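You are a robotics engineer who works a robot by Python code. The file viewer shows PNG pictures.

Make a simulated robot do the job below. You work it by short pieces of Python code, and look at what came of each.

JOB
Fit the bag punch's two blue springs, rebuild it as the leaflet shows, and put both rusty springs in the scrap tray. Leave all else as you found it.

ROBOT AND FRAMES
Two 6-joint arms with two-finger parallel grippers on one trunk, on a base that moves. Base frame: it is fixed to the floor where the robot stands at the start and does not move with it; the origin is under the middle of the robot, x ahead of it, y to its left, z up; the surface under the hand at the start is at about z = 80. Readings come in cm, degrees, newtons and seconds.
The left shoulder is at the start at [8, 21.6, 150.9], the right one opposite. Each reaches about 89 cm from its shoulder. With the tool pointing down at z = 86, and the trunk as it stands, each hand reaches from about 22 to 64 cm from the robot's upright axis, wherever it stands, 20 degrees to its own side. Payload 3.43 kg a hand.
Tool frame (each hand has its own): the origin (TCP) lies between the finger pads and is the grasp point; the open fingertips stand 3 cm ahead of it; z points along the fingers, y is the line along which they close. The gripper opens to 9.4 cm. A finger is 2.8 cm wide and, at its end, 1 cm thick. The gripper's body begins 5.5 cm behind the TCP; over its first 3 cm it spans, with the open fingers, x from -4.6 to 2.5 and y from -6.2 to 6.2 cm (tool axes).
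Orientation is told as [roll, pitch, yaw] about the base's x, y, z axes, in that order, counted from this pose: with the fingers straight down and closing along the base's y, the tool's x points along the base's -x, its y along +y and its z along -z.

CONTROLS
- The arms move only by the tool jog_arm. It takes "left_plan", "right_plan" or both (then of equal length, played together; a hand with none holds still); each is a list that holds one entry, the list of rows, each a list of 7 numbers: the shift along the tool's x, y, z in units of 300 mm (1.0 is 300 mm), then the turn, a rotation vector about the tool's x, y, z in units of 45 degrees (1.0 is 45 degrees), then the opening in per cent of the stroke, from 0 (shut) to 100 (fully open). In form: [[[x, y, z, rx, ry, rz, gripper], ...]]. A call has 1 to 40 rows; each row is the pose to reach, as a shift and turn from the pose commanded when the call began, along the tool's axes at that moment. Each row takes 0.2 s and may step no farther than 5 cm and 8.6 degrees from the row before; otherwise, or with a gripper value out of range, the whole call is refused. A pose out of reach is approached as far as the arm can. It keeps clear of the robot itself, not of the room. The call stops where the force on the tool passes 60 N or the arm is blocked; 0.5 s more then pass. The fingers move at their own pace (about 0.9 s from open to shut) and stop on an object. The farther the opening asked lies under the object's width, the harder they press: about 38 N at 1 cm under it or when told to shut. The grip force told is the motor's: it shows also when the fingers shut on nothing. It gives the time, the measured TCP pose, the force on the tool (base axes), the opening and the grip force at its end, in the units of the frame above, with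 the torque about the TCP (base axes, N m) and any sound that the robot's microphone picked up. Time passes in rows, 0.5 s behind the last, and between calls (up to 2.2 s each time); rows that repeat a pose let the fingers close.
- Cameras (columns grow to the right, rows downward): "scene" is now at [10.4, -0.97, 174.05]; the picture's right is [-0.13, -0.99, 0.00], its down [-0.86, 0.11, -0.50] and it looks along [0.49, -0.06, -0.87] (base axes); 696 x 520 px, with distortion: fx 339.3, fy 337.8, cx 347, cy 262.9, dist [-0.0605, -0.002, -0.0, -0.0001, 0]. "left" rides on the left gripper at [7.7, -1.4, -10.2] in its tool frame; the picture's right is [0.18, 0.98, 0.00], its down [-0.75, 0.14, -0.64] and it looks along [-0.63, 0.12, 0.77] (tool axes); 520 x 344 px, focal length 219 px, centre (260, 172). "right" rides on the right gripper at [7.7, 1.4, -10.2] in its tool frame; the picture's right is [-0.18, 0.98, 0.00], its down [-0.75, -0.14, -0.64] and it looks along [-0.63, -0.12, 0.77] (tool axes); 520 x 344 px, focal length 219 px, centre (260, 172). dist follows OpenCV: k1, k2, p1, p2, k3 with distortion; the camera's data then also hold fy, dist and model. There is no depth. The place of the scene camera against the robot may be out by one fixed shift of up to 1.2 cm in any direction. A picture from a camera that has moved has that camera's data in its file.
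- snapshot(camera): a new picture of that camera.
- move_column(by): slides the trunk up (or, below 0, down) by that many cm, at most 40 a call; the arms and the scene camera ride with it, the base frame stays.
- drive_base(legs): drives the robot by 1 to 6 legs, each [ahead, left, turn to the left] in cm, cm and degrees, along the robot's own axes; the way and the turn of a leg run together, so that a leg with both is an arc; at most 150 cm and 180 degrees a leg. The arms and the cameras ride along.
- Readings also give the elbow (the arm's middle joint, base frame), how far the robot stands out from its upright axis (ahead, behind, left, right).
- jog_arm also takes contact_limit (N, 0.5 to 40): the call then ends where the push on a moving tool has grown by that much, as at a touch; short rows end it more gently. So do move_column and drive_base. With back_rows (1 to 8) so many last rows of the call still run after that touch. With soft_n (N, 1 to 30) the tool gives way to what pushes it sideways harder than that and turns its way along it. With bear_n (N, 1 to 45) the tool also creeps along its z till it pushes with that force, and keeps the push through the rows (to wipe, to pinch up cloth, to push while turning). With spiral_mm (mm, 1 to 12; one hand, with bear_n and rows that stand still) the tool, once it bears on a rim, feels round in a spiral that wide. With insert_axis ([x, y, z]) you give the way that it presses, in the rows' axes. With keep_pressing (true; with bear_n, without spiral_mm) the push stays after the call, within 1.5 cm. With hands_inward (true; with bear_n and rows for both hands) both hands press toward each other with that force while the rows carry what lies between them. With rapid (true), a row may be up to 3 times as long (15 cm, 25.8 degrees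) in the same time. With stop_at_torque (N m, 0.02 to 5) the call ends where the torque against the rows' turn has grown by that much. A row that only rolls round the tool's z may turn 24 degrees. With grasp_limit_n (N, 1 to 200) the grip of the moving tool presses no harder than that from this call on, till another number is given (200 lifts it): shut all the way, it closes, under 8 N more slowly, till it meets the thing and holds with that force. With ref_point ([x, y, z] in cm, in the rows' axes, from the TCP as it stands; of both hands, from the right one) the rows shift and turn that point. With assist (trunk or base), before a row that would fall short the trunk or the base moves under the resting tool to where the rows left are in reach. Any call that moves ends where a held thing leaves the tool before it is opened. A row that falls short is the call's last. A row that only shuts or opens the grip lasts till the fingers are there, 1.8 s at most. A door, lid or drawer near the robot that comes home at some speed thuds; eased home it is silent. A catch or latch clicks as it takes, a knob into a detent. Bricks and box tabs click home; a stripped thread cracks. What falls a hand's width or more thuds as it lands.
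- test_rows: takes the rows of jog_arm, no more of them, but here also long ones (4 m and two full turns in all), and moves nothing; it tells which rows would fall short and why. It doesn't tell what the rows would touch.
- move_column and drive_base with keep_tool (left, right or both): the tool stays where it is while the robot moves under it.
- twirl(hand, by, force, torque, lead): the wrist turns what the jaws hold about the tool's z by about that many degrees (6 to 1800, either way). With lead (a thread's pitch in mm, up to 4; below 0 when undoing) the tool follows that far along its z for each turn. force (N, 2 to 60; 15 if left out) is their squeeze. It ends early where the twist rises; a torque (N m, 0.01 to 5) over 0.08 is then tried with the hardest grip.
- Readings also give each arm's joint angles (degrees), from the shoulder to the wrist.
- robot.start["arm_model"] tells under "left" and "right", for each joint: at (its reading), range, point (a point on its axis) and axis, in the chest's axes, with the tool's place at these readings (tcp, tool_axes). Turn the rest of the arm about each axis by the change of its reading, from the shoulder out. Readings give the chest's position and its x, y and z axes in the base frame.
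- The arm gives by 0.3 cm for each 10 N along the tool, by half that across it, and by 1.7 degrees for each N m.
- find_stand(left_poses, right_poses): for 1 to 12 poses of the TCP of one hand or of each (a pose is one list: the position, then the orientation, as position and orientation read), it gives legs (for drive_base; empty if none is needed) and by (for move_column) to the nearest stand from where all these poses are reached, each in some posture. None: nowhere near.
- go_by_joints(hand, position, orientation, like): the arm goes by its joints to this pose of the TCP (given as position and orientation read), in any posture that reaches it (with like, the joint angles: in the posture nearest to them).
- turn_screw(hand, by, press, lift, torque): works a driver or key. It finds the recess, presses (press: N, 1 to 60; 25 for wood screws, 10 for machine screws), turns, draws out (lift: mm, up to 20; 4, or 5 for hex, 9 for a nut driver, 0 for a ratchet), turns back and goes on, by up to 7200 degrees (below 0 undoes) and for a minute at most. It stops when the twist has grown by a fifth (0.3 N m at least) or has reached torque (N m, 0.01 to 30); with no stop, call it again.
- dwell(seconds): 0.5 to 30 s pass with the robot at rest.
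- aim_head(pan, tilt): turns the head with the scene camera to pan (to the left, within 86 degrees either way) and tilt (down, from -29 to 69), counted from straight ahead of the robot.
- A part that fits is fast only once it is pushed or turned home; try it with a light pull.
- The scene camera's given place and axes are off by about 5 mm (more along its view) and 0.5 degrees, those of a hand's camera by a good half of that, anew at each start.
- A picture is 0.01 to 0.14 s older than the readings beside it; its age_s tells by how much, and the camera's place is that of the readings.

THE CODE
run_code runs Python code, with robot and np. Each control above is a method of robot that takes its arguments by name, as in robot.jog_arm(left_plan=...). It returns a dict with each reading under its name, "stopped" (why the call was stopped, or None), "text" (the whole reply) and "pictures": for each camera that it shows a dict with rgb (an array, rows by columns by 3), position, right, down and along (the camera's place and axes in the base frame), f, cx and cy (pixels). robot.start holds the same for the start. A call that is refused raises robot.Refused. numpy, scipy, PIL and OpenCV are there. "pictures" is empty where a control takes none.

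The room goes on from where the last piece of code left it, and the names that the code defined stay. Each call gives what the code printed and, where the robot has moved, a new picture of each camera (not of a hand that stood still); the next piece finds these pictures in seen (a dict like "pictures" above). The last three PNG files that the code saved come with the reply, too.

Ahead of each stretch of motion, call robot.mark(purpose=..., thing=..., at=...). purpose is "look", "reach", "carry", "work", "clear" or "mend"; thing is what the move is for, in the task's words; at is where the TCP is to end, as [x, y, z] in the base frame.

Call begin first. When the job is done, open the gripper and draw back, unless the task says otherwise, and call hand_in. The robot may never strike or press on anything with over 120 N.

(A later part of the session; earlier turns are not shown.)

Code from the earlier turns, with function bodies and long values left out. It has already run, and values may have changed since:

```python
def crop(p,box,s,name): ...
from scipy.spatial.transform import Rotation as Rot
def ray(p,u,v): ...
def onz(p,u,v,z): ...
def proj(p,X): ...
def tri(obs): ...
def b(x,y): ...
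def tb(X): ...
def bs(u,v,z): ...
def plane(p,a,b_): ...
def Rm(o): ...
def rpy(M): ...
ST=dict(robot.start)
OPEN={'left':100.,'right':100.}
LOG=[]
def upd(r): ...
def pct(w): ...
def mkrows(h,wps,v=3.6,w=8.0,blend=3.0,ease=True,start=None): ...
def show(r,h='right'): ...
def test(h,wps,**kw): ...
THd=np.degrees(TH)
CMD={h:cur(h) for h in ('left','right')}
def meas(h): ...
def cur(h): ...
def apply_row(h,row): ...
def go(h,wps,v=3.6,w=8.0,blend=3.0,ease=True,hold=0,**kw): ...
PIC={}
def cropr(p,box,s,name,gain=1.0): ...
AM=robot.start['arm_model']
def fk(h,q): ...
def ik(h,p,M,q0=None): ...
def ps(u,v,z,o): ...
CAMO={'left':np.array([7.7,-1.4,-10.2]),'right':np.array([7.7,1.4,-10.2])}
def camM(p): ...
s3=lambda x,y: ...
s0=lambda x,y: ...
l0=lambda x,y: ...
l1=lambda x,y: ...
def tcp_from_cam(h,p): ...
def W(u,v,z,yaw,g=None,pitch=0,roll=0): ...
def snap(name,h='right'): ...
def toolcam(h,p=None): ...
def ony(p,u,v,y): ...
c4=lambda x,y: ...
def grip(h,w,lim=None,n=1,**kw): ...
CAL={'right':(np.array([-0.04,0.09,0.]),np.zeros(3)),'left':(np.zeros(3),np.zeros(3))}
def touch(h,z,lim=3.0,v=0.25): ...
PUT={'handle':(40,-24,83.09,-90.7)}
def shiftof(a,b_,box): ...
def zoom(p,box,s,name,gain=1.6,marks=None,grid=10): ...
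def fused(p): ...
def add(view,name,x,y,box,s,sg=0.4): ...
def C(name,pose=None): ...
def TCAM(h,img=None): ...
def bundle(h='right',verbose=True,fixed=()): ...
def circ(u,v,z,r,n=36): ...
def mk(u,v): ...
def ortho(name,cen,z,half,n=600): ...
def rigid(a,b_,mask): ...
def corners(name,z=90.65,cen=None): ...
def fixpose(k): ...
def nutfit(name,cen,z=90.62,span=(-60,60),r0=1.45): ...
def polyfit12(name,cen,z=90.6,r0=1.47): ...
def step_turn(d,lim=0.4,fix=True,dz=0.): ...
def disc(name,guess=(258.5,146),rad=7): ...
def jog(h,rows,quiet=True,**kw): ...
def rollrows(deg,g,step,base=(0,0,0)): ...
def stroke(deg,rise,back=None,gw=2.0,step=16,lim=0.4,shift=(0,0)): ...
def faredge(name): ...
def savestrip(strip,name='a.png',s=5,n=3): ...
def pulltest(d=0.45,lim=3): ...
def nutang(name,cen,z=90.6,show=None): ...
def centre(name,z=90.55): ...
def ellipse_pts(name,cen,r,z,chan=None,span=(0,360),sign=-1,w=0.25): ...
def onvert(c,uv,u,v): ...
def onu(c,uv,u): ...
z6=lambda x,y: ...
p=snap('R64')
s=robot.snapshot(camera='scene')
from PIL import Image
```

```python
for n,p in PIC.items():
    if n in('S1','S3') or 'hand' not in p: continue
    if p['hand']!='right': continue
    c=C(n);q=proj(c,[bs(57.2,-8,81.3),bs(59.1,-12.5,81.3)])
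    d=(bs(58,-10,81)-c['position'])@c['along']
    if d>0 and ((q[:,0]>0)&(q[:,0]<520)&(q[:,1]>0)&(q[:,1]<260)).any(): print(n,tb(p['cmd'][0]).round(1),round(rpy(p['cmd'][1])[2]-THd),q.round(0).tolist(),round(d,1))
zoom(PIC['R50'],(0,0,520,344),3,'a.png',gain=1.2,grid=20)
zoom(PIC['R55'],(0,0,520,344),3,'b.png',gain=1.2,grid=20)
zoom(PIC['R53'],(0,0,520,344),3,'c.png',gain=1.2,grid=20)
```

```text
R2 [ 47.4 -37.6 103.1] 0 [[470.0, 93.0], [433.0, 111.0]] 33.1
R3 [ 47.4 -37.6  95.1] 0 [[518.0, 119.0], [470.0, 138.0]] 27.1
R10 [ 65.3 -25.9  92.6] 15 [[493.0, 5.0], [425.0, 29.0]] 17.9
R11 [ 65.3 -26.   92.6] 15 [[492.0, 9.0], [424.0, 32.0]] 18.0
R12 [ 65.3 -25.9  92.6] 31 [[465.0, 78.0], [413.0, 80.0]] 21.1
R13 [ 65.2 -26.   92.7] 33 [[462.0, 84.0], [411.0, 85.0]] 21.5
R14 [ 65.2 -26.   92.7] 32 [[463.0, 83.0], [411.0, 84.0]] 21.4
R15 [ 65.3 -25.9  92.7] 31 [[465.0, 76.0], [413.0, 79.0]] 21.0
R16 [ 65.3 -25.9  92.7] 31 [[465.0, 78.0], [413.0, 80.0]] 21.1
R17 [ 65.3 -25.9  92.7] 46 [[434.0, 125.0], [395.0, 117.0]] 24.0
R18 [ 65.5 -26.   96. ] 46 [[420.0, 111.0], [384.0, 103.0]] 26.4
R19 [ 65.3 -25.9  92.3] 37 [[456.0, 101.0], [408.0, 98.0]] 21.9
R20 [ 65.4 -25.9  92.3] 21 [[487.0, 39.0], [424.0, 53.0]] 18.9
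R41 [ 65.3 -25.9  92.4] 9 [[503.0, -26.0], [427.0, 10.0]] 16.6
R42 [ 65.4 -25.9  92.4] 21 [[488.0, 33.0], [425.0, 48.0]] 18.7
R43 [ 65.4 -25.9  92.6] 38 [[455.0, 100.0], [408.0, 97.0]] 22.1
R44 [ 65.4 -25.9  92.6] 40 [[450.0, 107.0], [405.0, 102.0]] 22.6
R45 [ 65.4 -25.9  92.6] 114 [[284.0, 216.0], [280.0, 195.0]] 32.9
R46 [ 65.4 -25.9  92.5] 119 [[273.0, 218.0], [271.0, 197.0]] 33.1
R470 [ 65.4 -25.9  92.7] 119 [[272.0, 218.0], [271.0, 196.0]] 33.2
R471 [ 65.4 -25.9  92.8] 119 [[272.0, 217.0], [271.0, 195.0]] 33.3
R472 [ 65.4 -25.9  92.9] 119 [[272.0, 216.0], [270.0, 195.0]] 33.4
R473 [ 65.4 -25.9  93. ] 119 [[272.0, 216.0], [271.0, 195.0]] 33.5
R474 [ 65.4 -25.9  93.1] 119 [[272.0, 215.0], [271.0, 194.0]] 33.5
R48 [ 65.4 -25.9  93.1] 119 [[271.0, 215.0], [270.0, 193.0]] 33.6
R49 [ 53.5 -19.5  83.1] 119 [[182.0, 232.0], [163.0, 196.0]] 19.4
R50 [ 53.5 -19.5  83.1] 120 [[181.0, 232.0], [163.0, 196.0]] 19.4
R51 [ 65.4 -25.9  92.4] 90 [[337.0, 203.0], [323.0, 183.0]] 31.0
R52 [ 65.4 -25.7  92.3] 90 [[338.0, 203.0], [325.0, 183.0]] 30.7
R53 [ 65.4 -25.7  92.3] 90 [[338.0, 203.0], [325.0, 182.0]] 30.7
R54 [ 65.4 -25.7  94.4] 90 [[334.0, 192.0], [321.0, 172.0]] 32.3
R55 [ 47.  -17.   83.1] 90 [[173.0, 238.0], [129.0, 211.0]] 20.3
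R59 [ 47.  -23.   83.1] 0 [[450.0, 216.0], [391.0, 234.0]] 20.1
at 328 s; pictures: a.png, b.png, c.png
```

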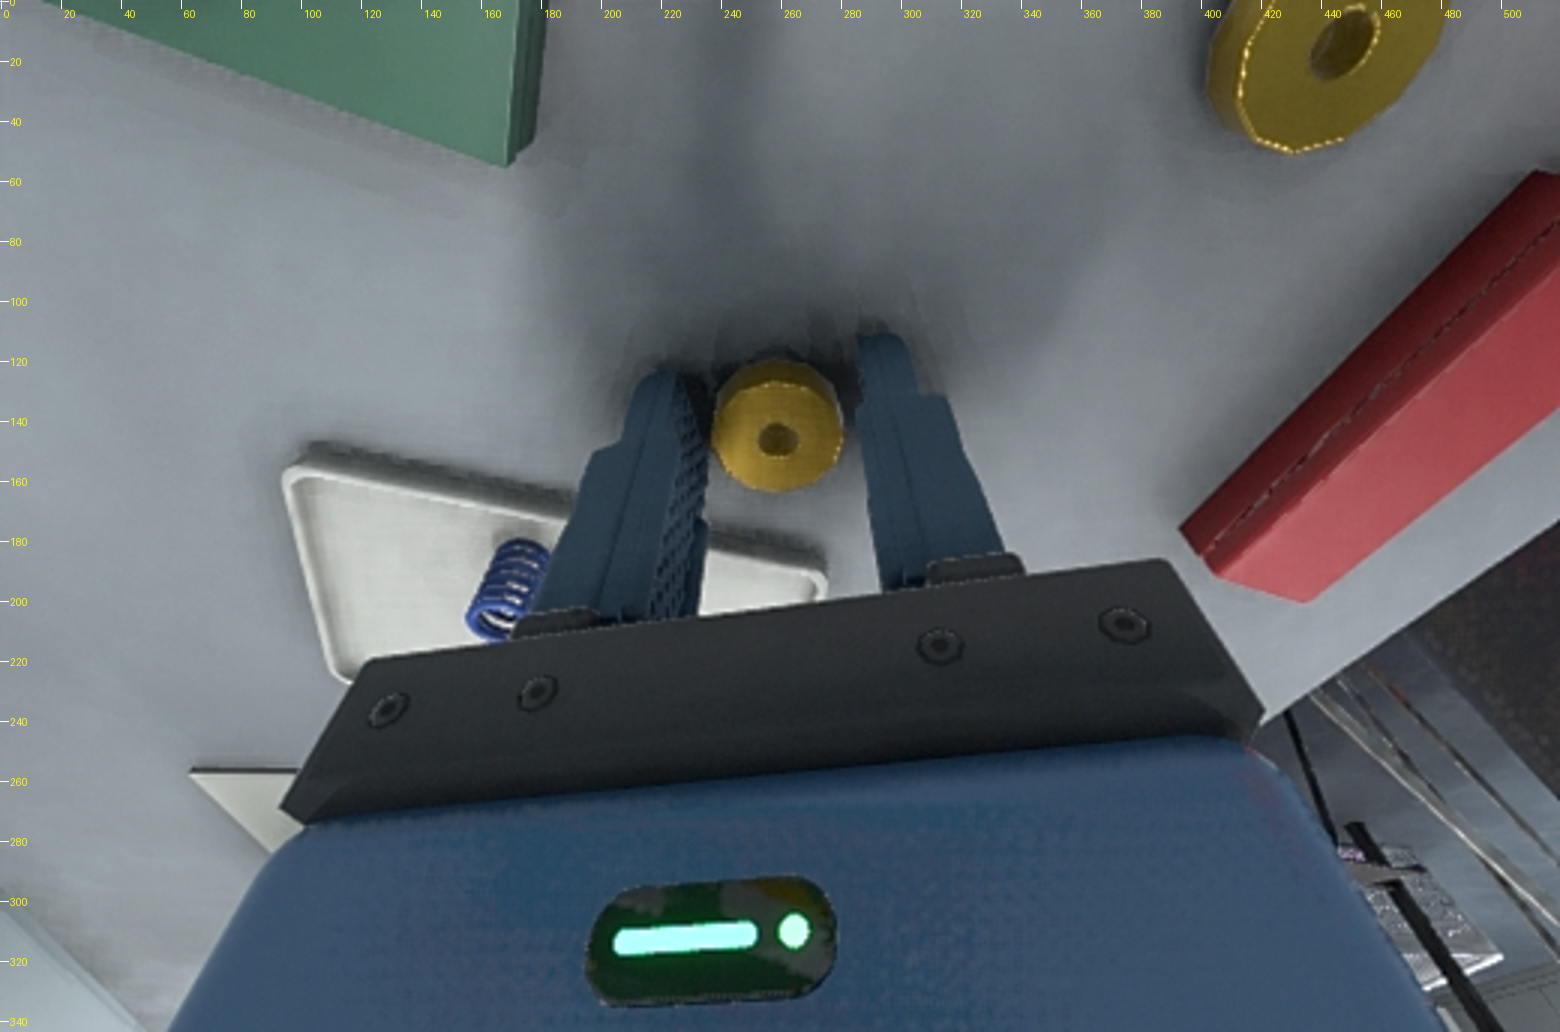

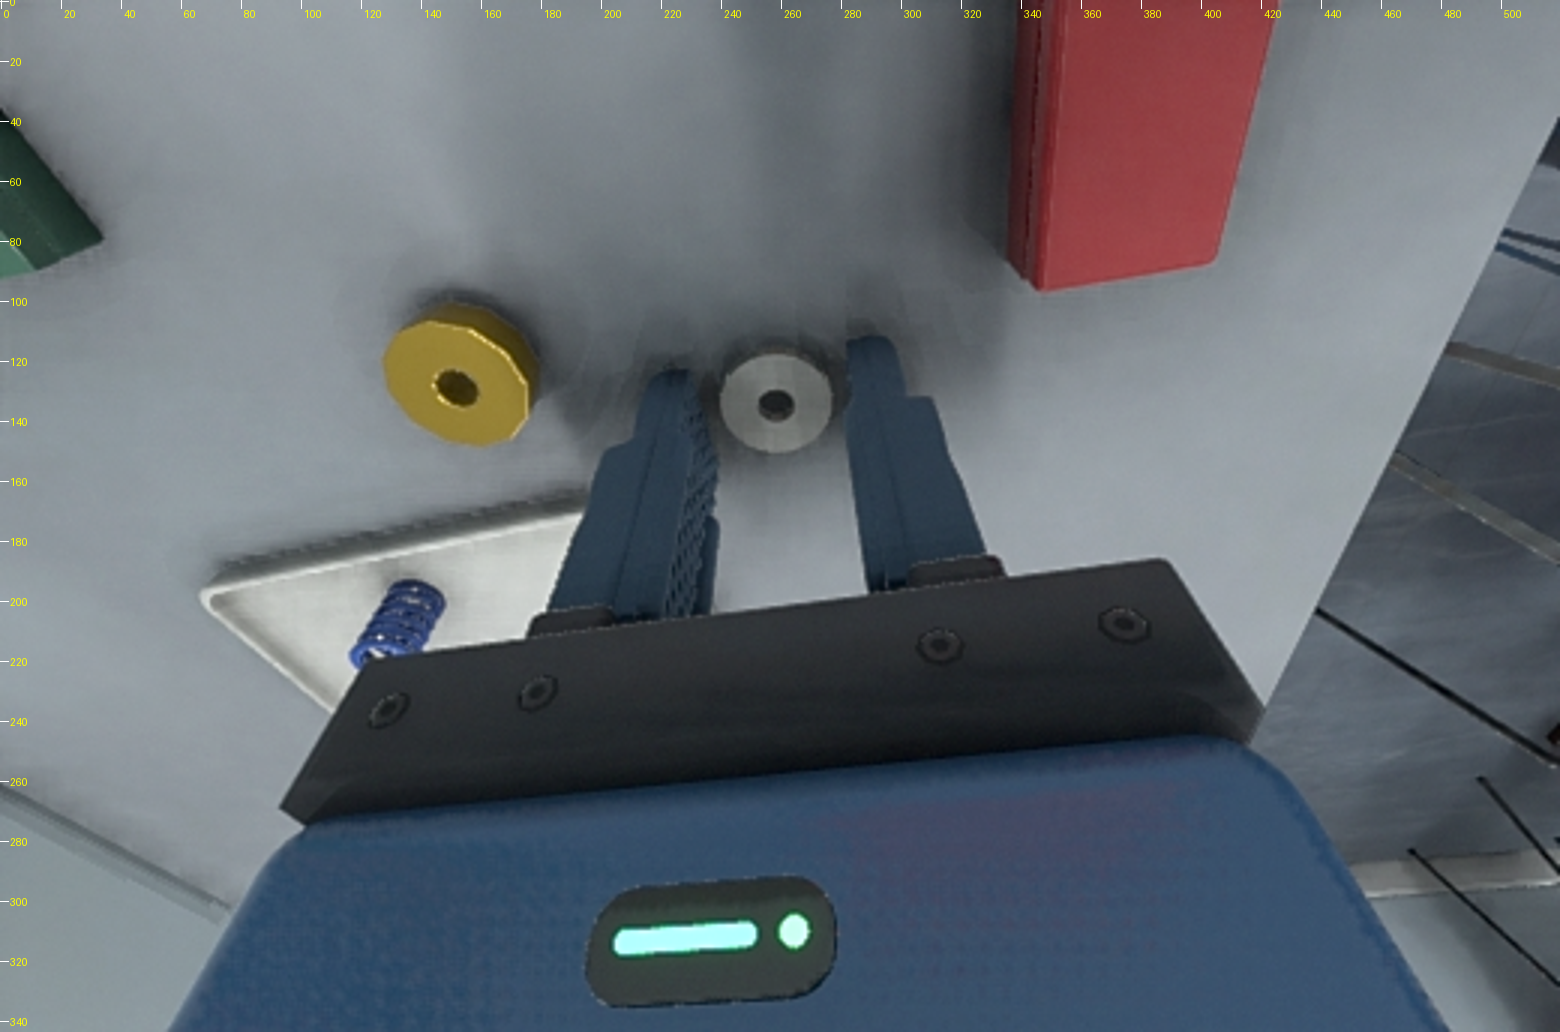

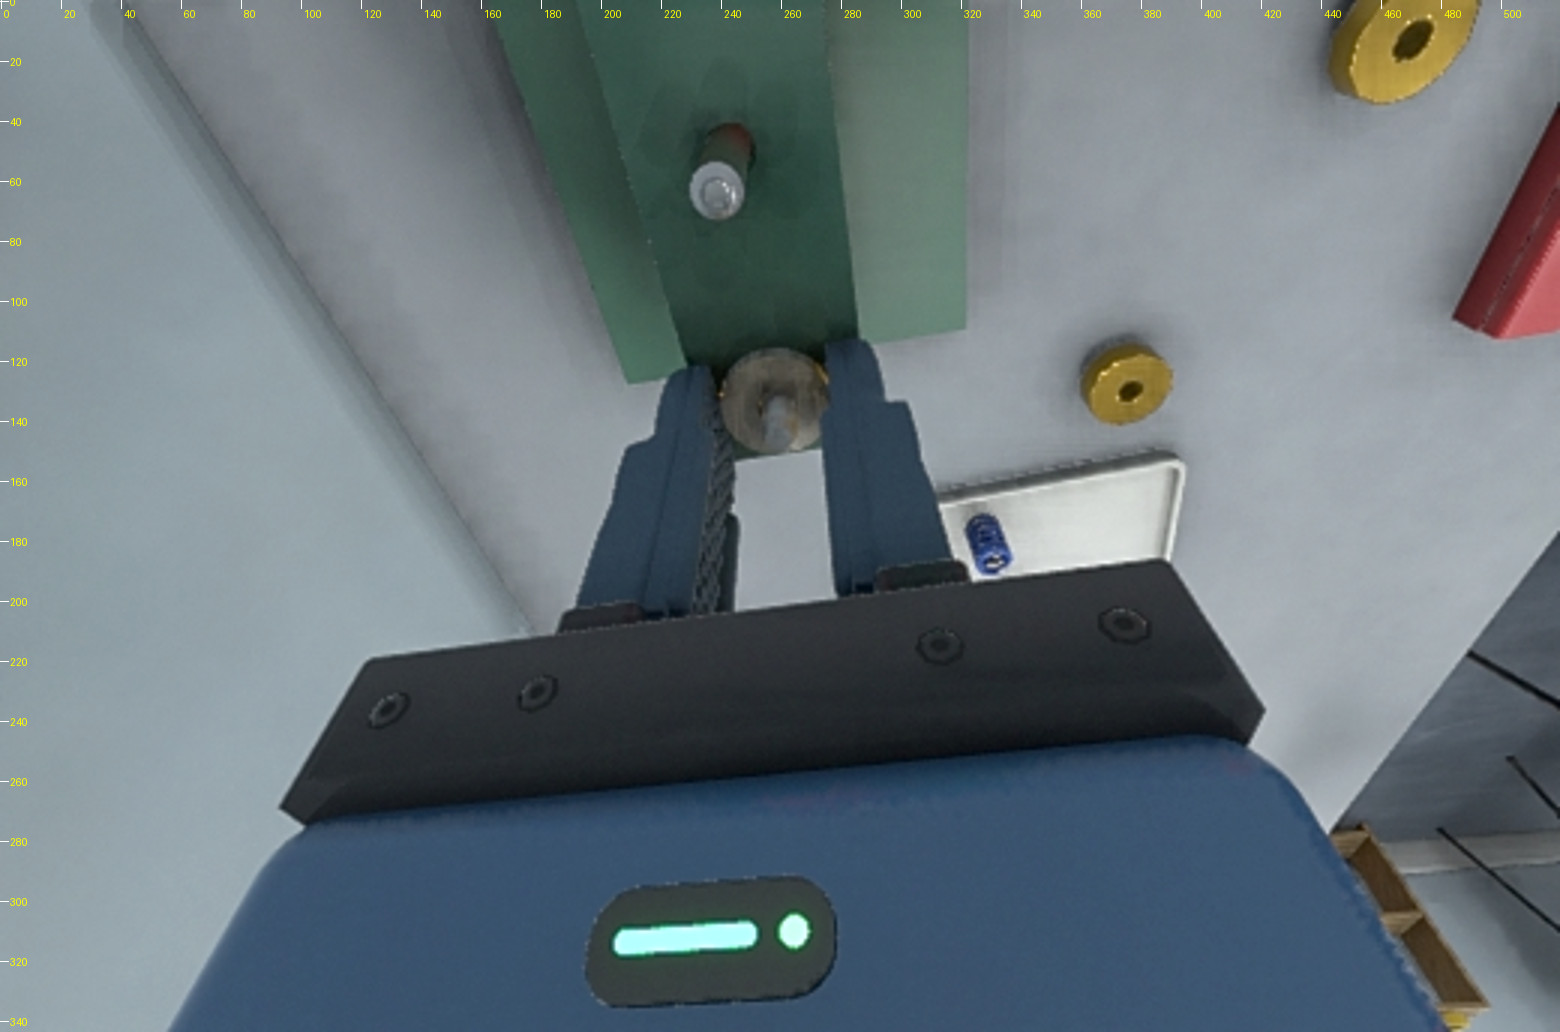

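```python
zoom(PIC['R17'],(360,70,480,160),11,'a.png',gain=1.1,grid=10)
zoom(PIC['R59'],(360,170,490,260),10,'b.png',gain=1.1,grid=10)
zoom(PIC['R10'],(380,0,520,90),10,'c.png',gain=1.1,grid=10)
```

```text
at 328 s; pictures: a.png, b.png, c.png
```

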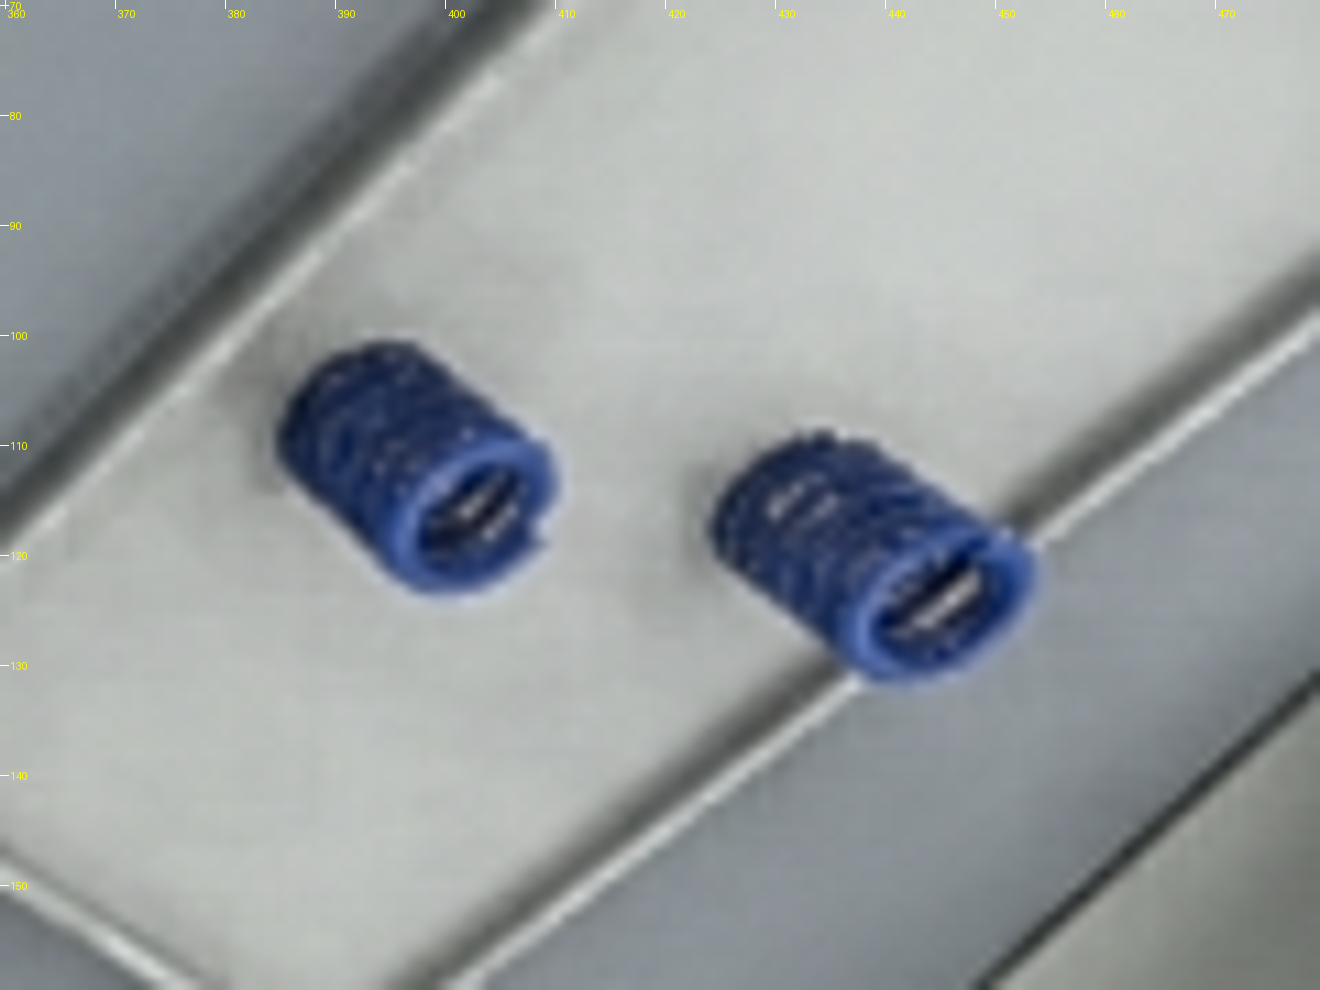

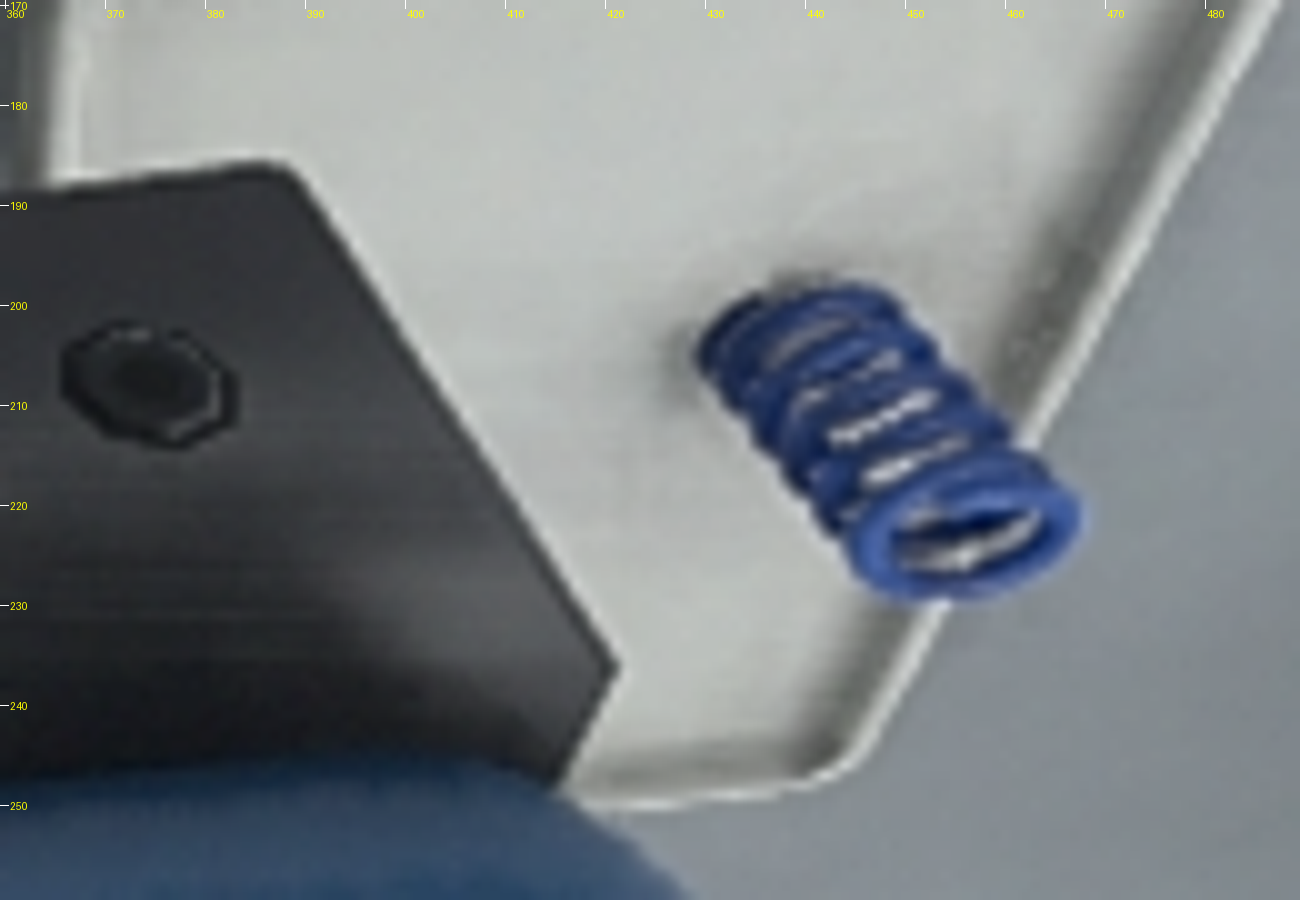

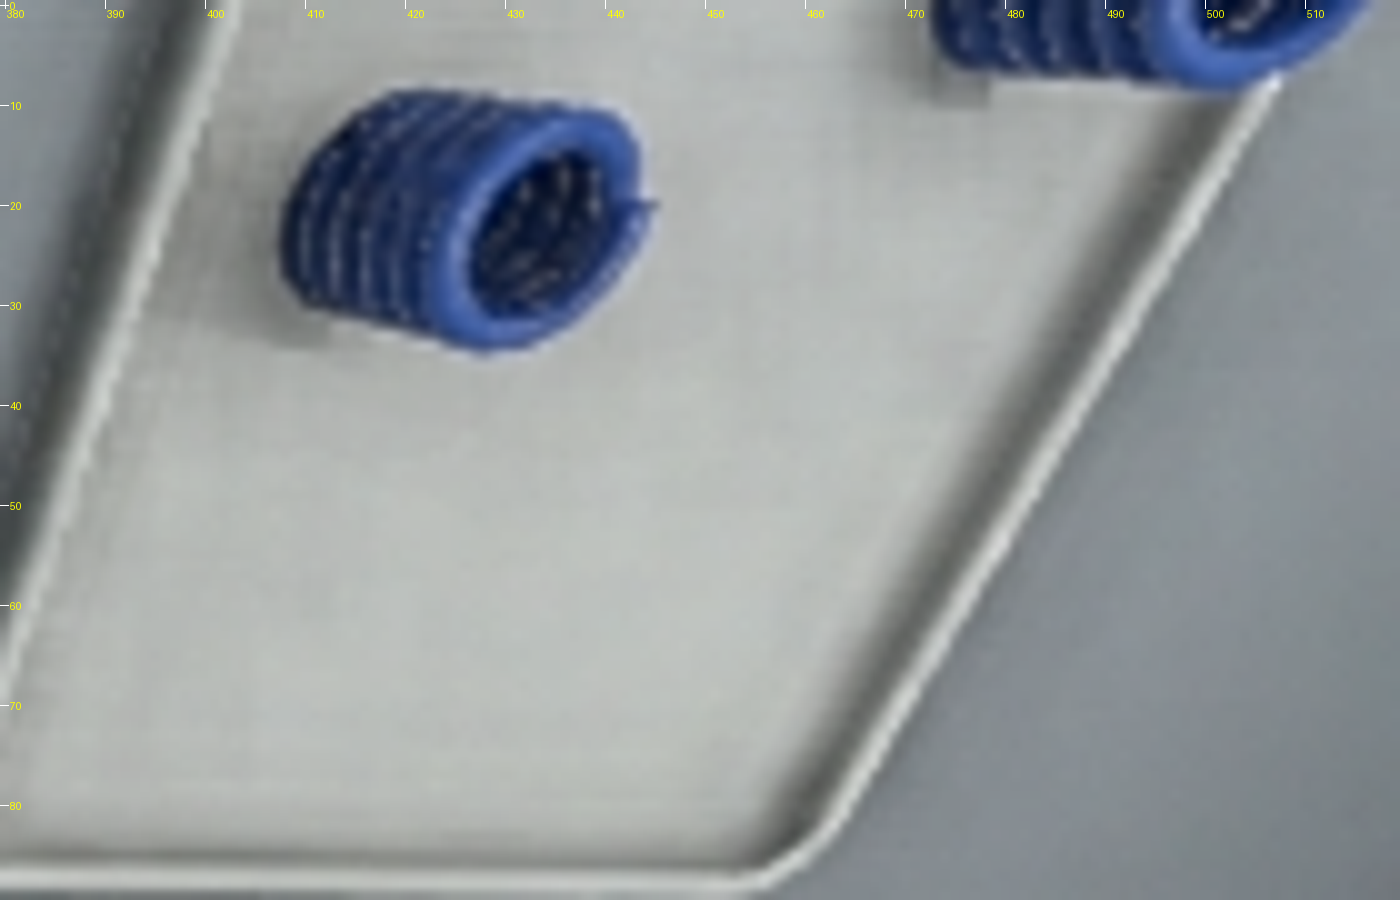

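```python
A,e=tri([(C('R17'),402.4,116.1),(C('R10'),433.0,22.5),(C('R50'),165.2,206.2),(C('R53'),330.5,186.2)]);print(tb(A),e)
B,e=tri([(C('R17'),444.8,124.3),(C('R59'),456.0,223.2)]);print(tb(B),e)
print(tb(onz(C('R17'),444.8,124.3,A[2])),tb(onz(C('R59'),456.0,223.2,A[2])))
def cyl(c,z0,z1,r,cam): 
    u,v=tb(c)[:2];return [proj(cam,circ(u,v,z0,r)),proj(cam,circ(u,v,z1,r))]
zoom(PIC['R17'],(360,70,480,160),11,'a.png',gain=1.1,grid=10,marks=cyl(A,80.2,A[2],0.8,C('R17'))+cyl(B,80.2,B[2],0.8,C('R17')))
zoom(PIC['R50'],(130,160,220,230),12,'b.png',gain=1.1,grid=10,marks=cyl(A,80.2,A[2],0.8,C('R50')))
c=C('R64')
mk=[proj(c,circ(65.13,-38.23,z,r)) for z,r in[(84.3,1.15),(84.7,1.15),(84.7,0.95),(84.4,0.8),(86.7,0.8),(86.7,0.9),(87.9,0.9)]]
zoom(PIC['R64'],(430,150,520,260),10,'c.png',gain=1.3,grid=10,marks=mk)
print(ST['chest position'],{k:ST[k] for k in ST if k.startswith('chest')},ST['left_joint angles'],ST['right_joint angles'],ST['left_elbow'] if 'left_elbow' in ST else list(ST))
print(AM['left']['range'],AM['right']['range'])
```

```text
[ 58.6  -12.77  82.39] [array([0.2, 0.2]), array([0.2, 0.5]), array([-0.1, -0.6]), array([ 0.4, -0.2])]
[56.6  -8.42 82.45] [array([-0.2, -0.1]), array([0.3, 0.1])]
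[56.59 -8.32 82.39] [56.68 -8.37 82.39]
[11.12, -11.54, 142.8] {'chest position': [11.12, -11.54, 142.8], 'chest axes': [[0.9693, 0.246, -0.0001], [-0.246, 0.9693, 0.0], [0.0001, 0.0, 1.0]]} [-5.0, -35.7, 0.0, 140.3, -9.1, -65.5, 13.5] [-0.1, 3.6, 0.0, 86.8, 0.1, -90.5, 90.7] [-4.57, 8.16, 111.4]
[[-107.0, 107.0], [-66.0, 124.0], [0.0, 0.0], [2.0, 147.0], [-164.0, 164.0], [-115.0, 115.0], [-172.0, 172.0]] [[-107.0, 107.0], [-66.0, 124.0], [0.0, 0.0], [2.0, 147.0], [-164.0, 164.0], [-115.0, 115.0], [-172.0, 172.0]]
at 328 s; pictures: a.png, b.png, c.png
```

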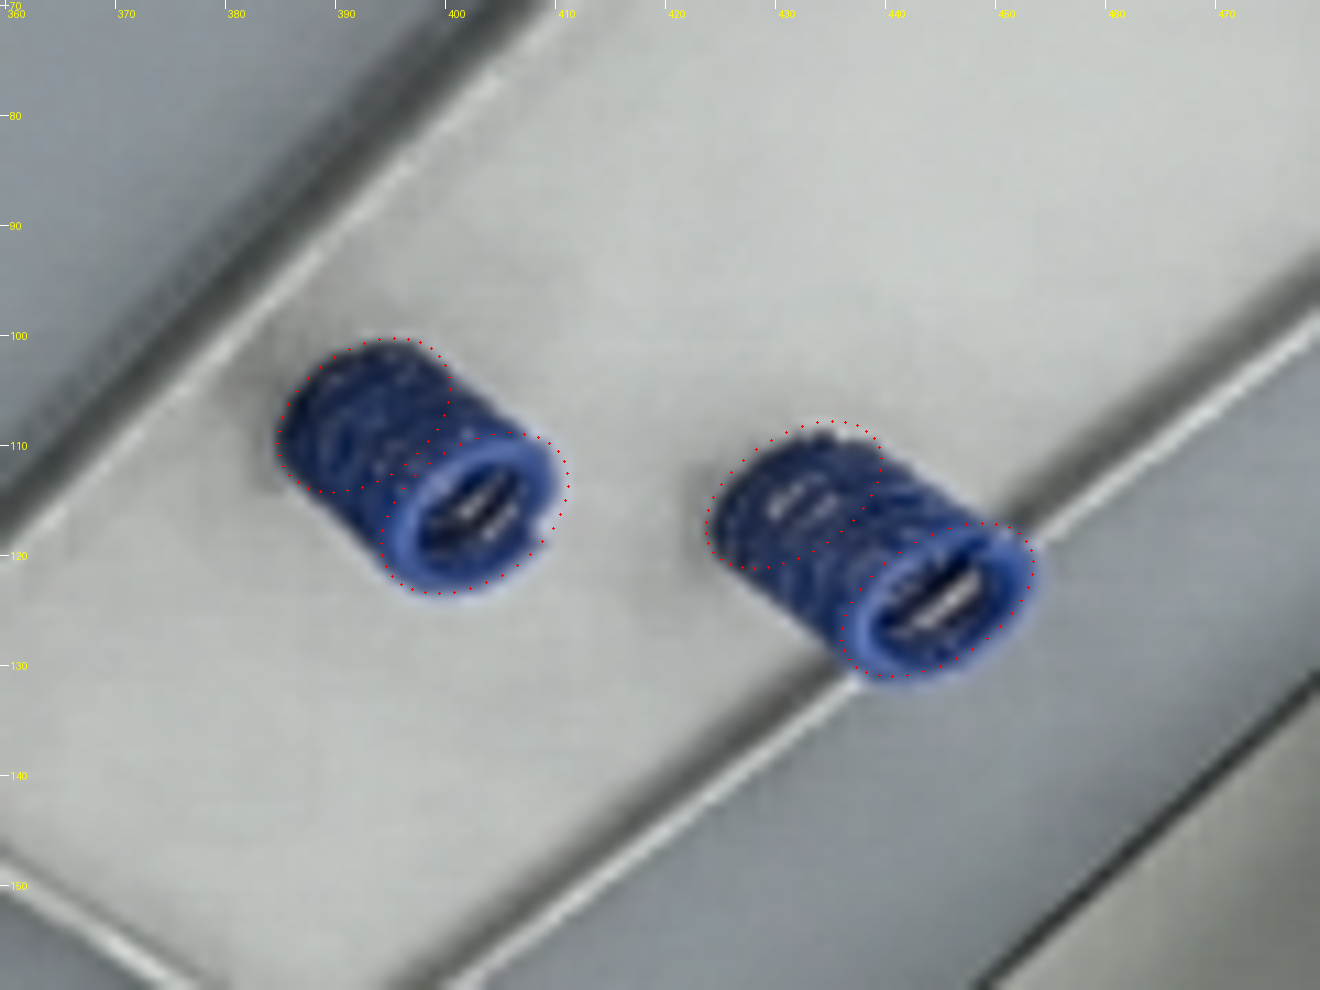

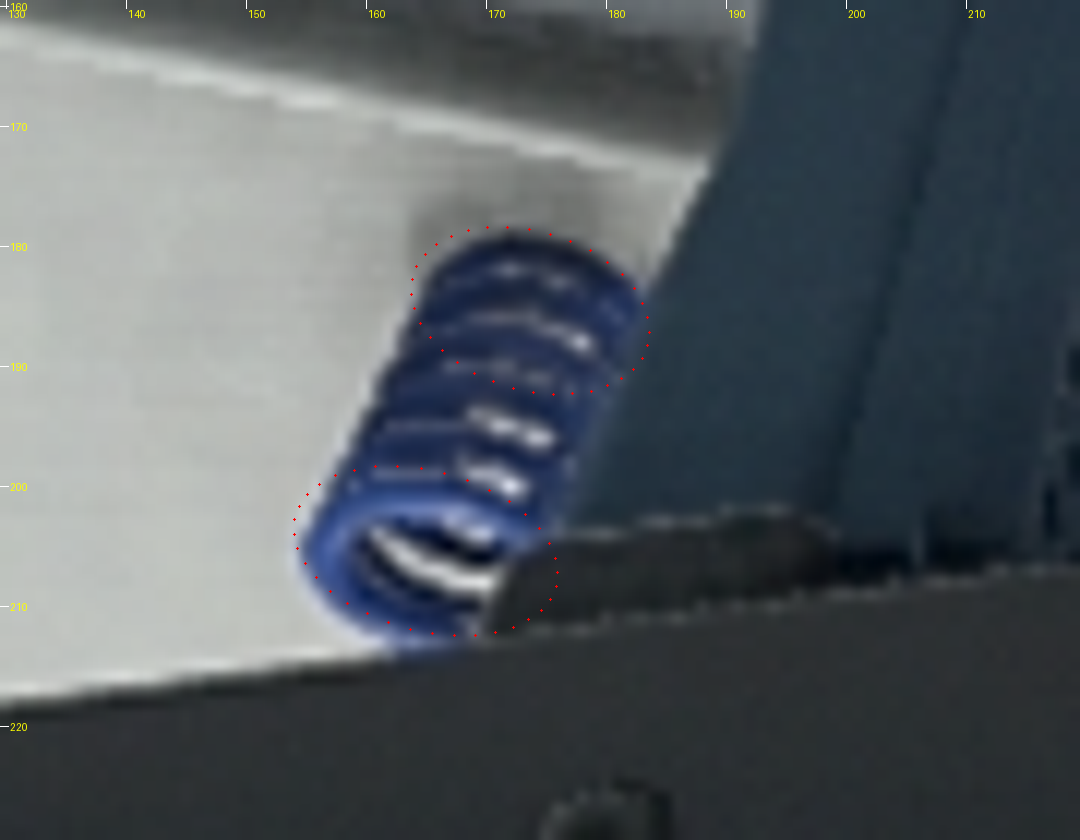

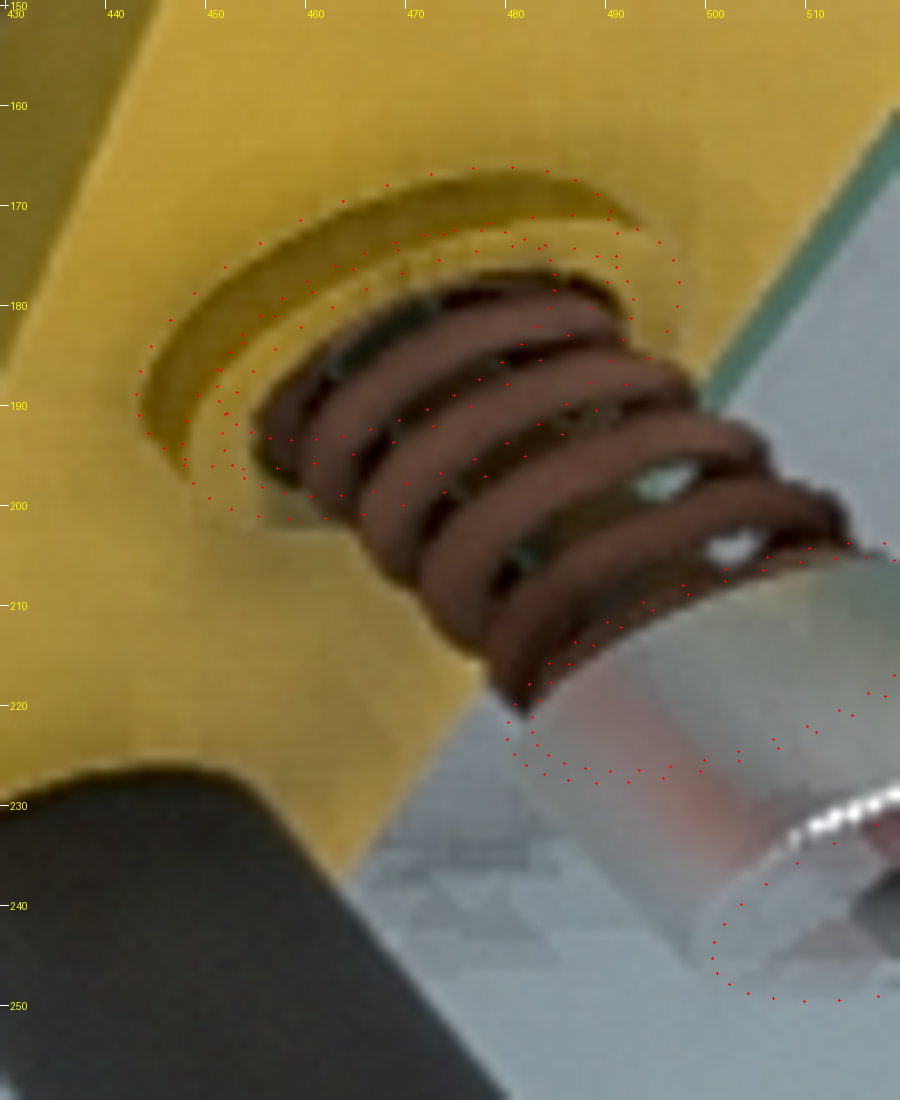

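```python
BA=np.array([58.6,-12.77]);BB=np.array([56.62,-8.38])
def chest(): return np.array(ST['chest position']),np.array(ST['chest axes']).T
def armq(h,p,M,q0=None):
    c,Q=chest();return ik(h,Q.T@(p-c),Q.T@M,ST[h+'_joint angles'] if q0 is None else q0)
def spheres(h,p,M,q0=None):
    q,e=armq(h,p,M,q0);c,Q=chest();_,_,pts=fk(h,q);pts=[c+Q@a for a in pts]
    el,wr=pts[3],pts[5]
    S=[(el+(wr-el)*t,5.0) for t in np.linspace(0,1,12)]
    S+=[(p+M@[0,0,-z],4.5) for z in(12,16,20)]
    S+=[(p+M@[x,y,z],2.2) for x in(-2.8,.6) for y in(-4.4,-1.5,1.5,4.4) for z in(-7.2,-11)]
    S+=[(p+M@[0,y,z],1.7) for y in(-2,2) for z in(-3,0,2)]
    S+=[(p+M@CAMO[h]+M@[.5,0,-1],3.0)]
    return np.array([s[0] for s in S]),np.array([s[1] for s in S]),q,e,el,wr
def gap(a,b): return (np.linalg.norm(a[0][:,None]-b[0][None],axis=2)-a[1][:,None]-b[1][None]).min()
def rowpose(h,row):
    p,M=CMD[h];return p+M@np.array(row[:3])*30,M@Rot.from_rotvec(np.array(row[3:6])*45,degrees=True).as_matrix()
def plan2(wl,wr,dl=0,dr=0,kl={},kr={},check=True):
    R={}
    for h,w,d,k in(('left',wl,dl,kl),('right',wr,dr,kr)):
        st=[0.]*6+[float(OPEN[h])];R[h]=[st]*d+(mkrows(h,w,**k) if w else [st])
    n0={h:len(R[h]) for h in R};n=max(n0.values())
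    for h in R: R[h]+= [R[h][-1]]*(n-len(R[h]))
    if check:
        ql=qr=None;G=[];wall=[];E=0
        for i in range(n):
            a=spheres('left',*rowpose('left',R['left'][i]),ql);b=spheres('right',*rowpose('right',R['right'][i]),qr);ql,qr=a[2],b[2];E=max(E,a[3],b[3])
            G.append(round(gap(a,b),1));wall.append(min(tb(x)[1]-r for x,r in zip(b[0],b[1]))+51.8)
        print('rows',n0,'gap',[float(g) for g in G],'wall',round(min(wall),1),'ikerr',round(E,2),'q',ql.round(0),qr.round(0))
    return R
def go2(R,**kw):
    r=upd(robot.jog_arm(left_plan=[R['left']],right_plan=[R['right']],**kw));LOG.append(r)
    for h in R:
        OPEN[h]=R[h][-1][6]
        if r['stopped'] is None: apply_row(h,R[h][-1])
        else: CMD[h]=meas(h)
        show(r,h);print('   meas-cmd',meas(h)[0]-CMD[h][0])
    return r
def PM(w): return np.array(w[0]),Rm(w[1])
PLp=np.array([65.23,-31.17]);PRp=np.array([65.13,-38.23])
for pit in(-20,-25,-30,-35):
    for P in(PLp,PRp):
        o=[]
        for z in(91.7,97):
            s=spheres('left',*PM(W(*P,z,-42,pitch=pit)));o.append((s[2].round(0).tolist(),round(s[3],2)))
        print(pit,P,o)
for w in [W(46,-41.5,93,10,pitch=-30),W(45,-41.5,92,10,pitch=-20),W(44,-41.5,92,15,pitch=-20),W(42,-41,92,30,pitch=-20)]:
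    b=spheres('right',*PM(w));cam=C(dict(hand='right',rgb=None),PM(w))
    g=[round(gap(spheres('left',*PM(W(PRp[0]-.743*d,PRp[1]+.669*d,z,-42,pitch=-30))),b),1) for d,z in((0,91.7),(0,97),(5,97),(10,97),(15,97),(20,97))]
    print(tb(w[0]),b[2].round(0),round(b[3],2),'elbow',tb(b[4]),'wrist',tb(b[5]),g,proj(cam,[bs(*PRp,86.6),bs(*PLp,86.6),bs(*PRp,92)]).round(0).tolist())
for w in [W(44,4,98,-10,pitch=-30),W(46,2,98,-15,pitch=-30),W(44,2,97,-15,pitch=-30)]:
    a=spheres('left',*PM(w));print(tb(w[0]),a[2].round(0),round(a[3],2),[round(gap(a,spheres('right',*PM(W(*P,z,80)))),1) for P,z in((BA,84),(BA,90),(BB,84),(BB,90))])
print(spheres('right',*PM(W(*BB,84,80)))[2:4])
```

```text
-20 [ 65.23 -31.17] [([-38.0, 36.0, 0.0, 53.0, 2.0, -69.0, -5.0], np.float64(0.0)), ([-38.0, 35.0, 0.0, 64.0, 1.0, -79.0, -4.0], np.float64(0.0))]
-20 [ 65.13 -38.23] [([-43.0, 52.0, 0.0, 22.0, -0.0, -54.0, 1.0], np.float64(0.0)), ([-43.0, 46.0, 0.0, 44.0, -0.0, -70.0, 1.0], np.float64(0.0))]
-25 [ 65.23 -31.17] [([-38.0, 32.0, 0.0, 58.0, 2.0, -65.0, -5.0], np.float64(0.0)), ([-38.0, 32.0, 0.0, 68.0, 2.0, -75.0, -5.0], np.float64(0.0))]
-25 [ 65.13 -38.23] [([-43.0, 44.0, 0.0, 35.0, -1.0, -55.0, 1.0], np.float64(0.0)), ([-43.0, 41.0, 0.0, 51.0, -1.0, -67.0, 1.0], np.float64(0.0))]
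-30 [ 65.23 -31.17] [([-37.0, 29.0, 0.0, 62.0, 3.0, -61.0, -5.0], np.float64(0.0)), ([-37.0, 29.0, 0.0, 72.0, 2.0, -70.0, -5.0], np.float64(0.0))]
-30 [ 65.13 -38.23] [([-43.0, 40.0, 0.0, 43.0, -1.0, -52.0, 1.0], np.float64(0.0)), ([-43.0, 38.0, 0.0, 56.0, -1.0, -64.0, 1.0], np.float64(0.0))]
-35 [ 65.23 -31.17] [([-37.0, 26.0, 0.0, 65.0, 3.0, -56.0, -6.0], np.float64(0.0)), ([-37.0, 26.0, 0.0, 74.0, 3.0, -65.0, -5.0], np.float64(0.0))]
-35 [ 65.13 -38.23] [([-43.0, 36.0, 0.0, 47.0, -1.0, -49.0, 2.0], np.float64(0.0)), ([-43.0, 34.0, 0.0, 60.0, -1.0, -59.0, 1.0], np.float64(0.0))]
[ 46.  -41.5  93. ] [ 21. -22.   0. 124.  16. -76. -32.] 0.0 elbow [  6.23 -31.75 107.89] wrist [ 35.91 -43.29 110.76] [np.float64(7.8), np.float64(7.5), np.float64(7.1), np.float64(5.2), np.float64(5.4), np.float64(6.7)] [[276.0, 171.0], [321.0, 167.0], [280.0, 206.0]]
[ 45.  -41.5  92. ] [ 18. -19.   0. 123.   9. -86. -27.] 0.0 elbow [  7.92 -32.91 107.36] wrist [ 38.1  -42.73 111.27] [np.float64(7.2), np.float64(7.3), np.float64(6.9), np.float64(5.1), np.float64(5.3), np.float64(6.3)] [[279.0, 203.0], [325.0, 200.0], [283.0, 239.0]]
[ 44.  -41.5  92. ] [ 20. -20.   0. 124.  11. -87. -34.] 0.0 elbow [  7.42 -32.4  107.52] wrist [ 37.24 -43.32 111.27] [np.float64(8.4), np.float64(8.5), np.float64(7.8), np.float64(6.2), np.float64(5.9), np.float64(6.9)] [[267.0, 206.0], [310.0, 205.0], [270.0, 242.0]]
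[ 42. -41.  92.] [ 24. -21.   0. 124.  16. -91. -52.] 0.0 elbow [  6.95 -31.49 107.72] wrist [ 35.94 -44.51 111.27] [np.float64(10.9), np.float64(11.1), np.float64(9.8), np.float64(8.8), np.float64(7.7), np.float64(8.3)] [[225.0, 212.0], [266.0, 215.0], [224.0, 247.0]]
[44.  4. 98.] [ -6. -27.   0. 136.   2. -79.  -4.] 0.0 [np.float64(11.2), np.float64(11.2), np.float64(6.7), np.float64(6.7)]
[46.  2. 98.] [ -8. -23.   0. 134.   3. -81.  -6.] 0.0 [np.float64(8.5), np.float64(8.4), np.float64(4.1), np.float64(4.0)]
[44.  2. 97.] [ -9. -27.   0. 134.   3. -78.  -6.] 0.0 [np.float64(9.8), np.float64(10.0), np.float64(5.6), np.float64(5.8)]
(array([-33.71,  23.12,   0.  ,  61.9 ,   0.01, -85.02, -46.36]), np.float64(1.0827612506933326e-14))
at 328 s; pictures: none, as the robot has not moved
```

```python
lp=np.array([r['left_position'] for r in LOG[-150:] if 'left_position' in r]);lo=np.array([r['left_orientation'] for r in LOG[-150:] if 'left_position' in r])
print(lp.mean(0),lp.std(0),lo.mean(0),lo.std(0),CMD['left'][0],rpy(CMD['left'][1]),OPEN)
print(lp[-5:],lo[-5:])
ML=Rm([0,-30,THd-42]);zl=ML[:,2]
def WL(P,z,back=0,g=None): 
    w=W(P[0],P[1],z,-42,g,pitch=-30);return (w[0]-back*zl,w[1],w[2])
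wl=[W(52,-20,100.5,-36,3.2,pitch=-31),WL(PRp,91.7,5.0,3.0)]
wr=[W(53.8,-35.5,88.5,-90.8,5.0),W(45.5,-41,93,14,5.0,pitch=-30)]
R=plan2(wl,wr,dl=3,kl=dict(v=3.6),kr=dict(blend=2))
print(robot.test_rows(left_plan=[R['left']],right_plan=[R['right']])['text'])
```

```text
[ 39.14  18.47 100.09] [0.42 0.34 0.73] [  0.21 -40.09  21.7 ] [0.03 0.03 1.28] [ 39.21  18.59 100.02] [  0.2 -40.1  21.9] {'left': 100.0, 'right': 53.191489361702125}
[[ 39.16  18.41 100.01]
 [ 39.17  18.41 100.  ]
 [ 39.17  18.41 100.01]
 [ 39.18  18.41 100.  ]
 [ 39.15  18.41 100.  ]] [[  0.2 -40.1  21.8]
 [  0.2 -40.1  21.7]
 [  0.2 -40.1  21.7]
 [  0.2 -40.1  21.7]
 [  0.2 -40.1  21.8]]
rows {'left': 19, 'right': 17} gap [30.8, 30.0, 29.1, 26.9, 23.5, 20.5, 18.1, 16.2, 14.7, 13.9, 11.6, 9.7, 7.8, 7.1, 6.6, 7.1, 7.7, 7.3, 7.3] wall 2.9 ikerr 0.0 q [-43.  32.   0.  63.  -1. -66.   1.] [ 22. -23.   0. 124.  18. -77. -36.]
every row is in reach
at 328 s; pictures: scene
```

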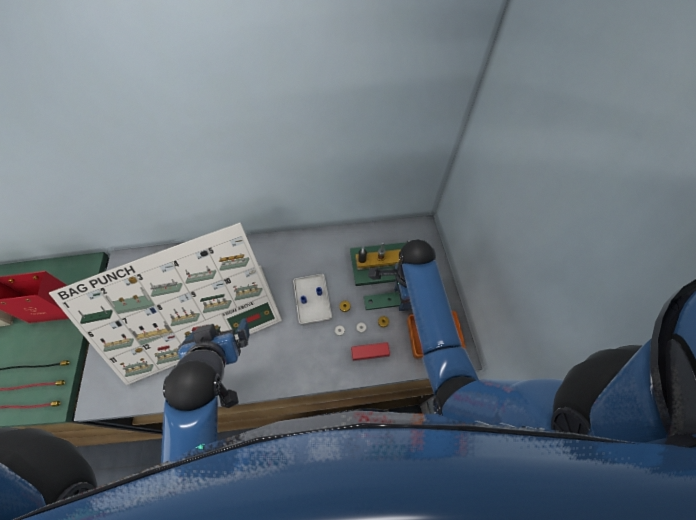

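```python
CMD['left']=(np.array([39.19,18.5,100.01]),Rm([0.2,-40.1,21.8]))
R=plan2(wl,wr,dl=3,kl=dict(v=3.6),kr=dict(blend=2),check=False)
robot.mark(purpose='reach',thing='right punch (left hand); right hand draws back from the top plate',at=[float(a) for a in WL(PRp,91.7)[0]])
r=go2(R)
snap('L65','left');snap('R65','right')
def pinmarks(cam):
    m=[]
    for P in(PLp,PRp): m+=[proj(cam,circ(*P,91.7,0.4,16)),proj(cam,circ(*P,87.8,0.88,24)),proj(cam,circ(*P,84.3,1.15,24))]
    for P in((65.33,-25.92),(65.09,-43.55)): m+=[proj(cam,circ(*P,90.5,0.3,12))]
    return m
zoom(PIC['L65'],(0,0,520,344),3,'a.png',gain=1.2,grid=20,marks=pinmarks(C('L65')))
zoom(PIC['R65'],(180,100,380,240),7,'b.png',gain=1.2,grid=20,marks=pinmarks(C('R65')))
```

```text
stopped: None | t 332.0 | pos [70.23, -19.85, 96.04] tb [ 63.15 -36.58  96.04] ori [-0.1, -29.9, -27.5] F [-0.5, 0.1, -0.8] T [-0.03, 0.01, -0.01] w 2.99 ff 0.0 j [-43.2, 32.2, 0.0, 63.7, -0.6, -66.0, 1.5] chest [11.12, -11.54, 142.8]
   > left joints allow a turn about the tool's z of: [170.0, -170.0]
   > right joints allow a turn about the tool's z of: [200.0, -130.0]
   meas-cmd [-0.11 -0.05  0.01]
stopped: None | t 332.0 | pos [54.18, -28.47, 93.08] tb [ 45.47 -40.97  93.08] ori [-0.1, -30.0, 28.5] F [0.3, 0.1, -0.8] T [-0.03, -0.03, 0.01] w 4.97 ff 0.0 j [21.9, -23.1, 0.0, 124.5, 17.4, -76.9, -36.3] chest [11.12, -11.54, 142.8]
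   > left joints allow a turn about the tool's z of: [170.0, -170.0]
   > right joints allow a turn about the tool's z of: [200.0, -130.0]
   meas-cmd [-0.04  0.02  0.08]
L65 cam-derived minus cmd [-0.14  0.09 -0.09] [-0.14  0.19  0.17]
R65 cam-derived minus cmd [-0.2   0.05  0.01] [-0.09 -0.11 -0.05]
at 332 s; pictures: scene, right, left, a.png, b.png
```

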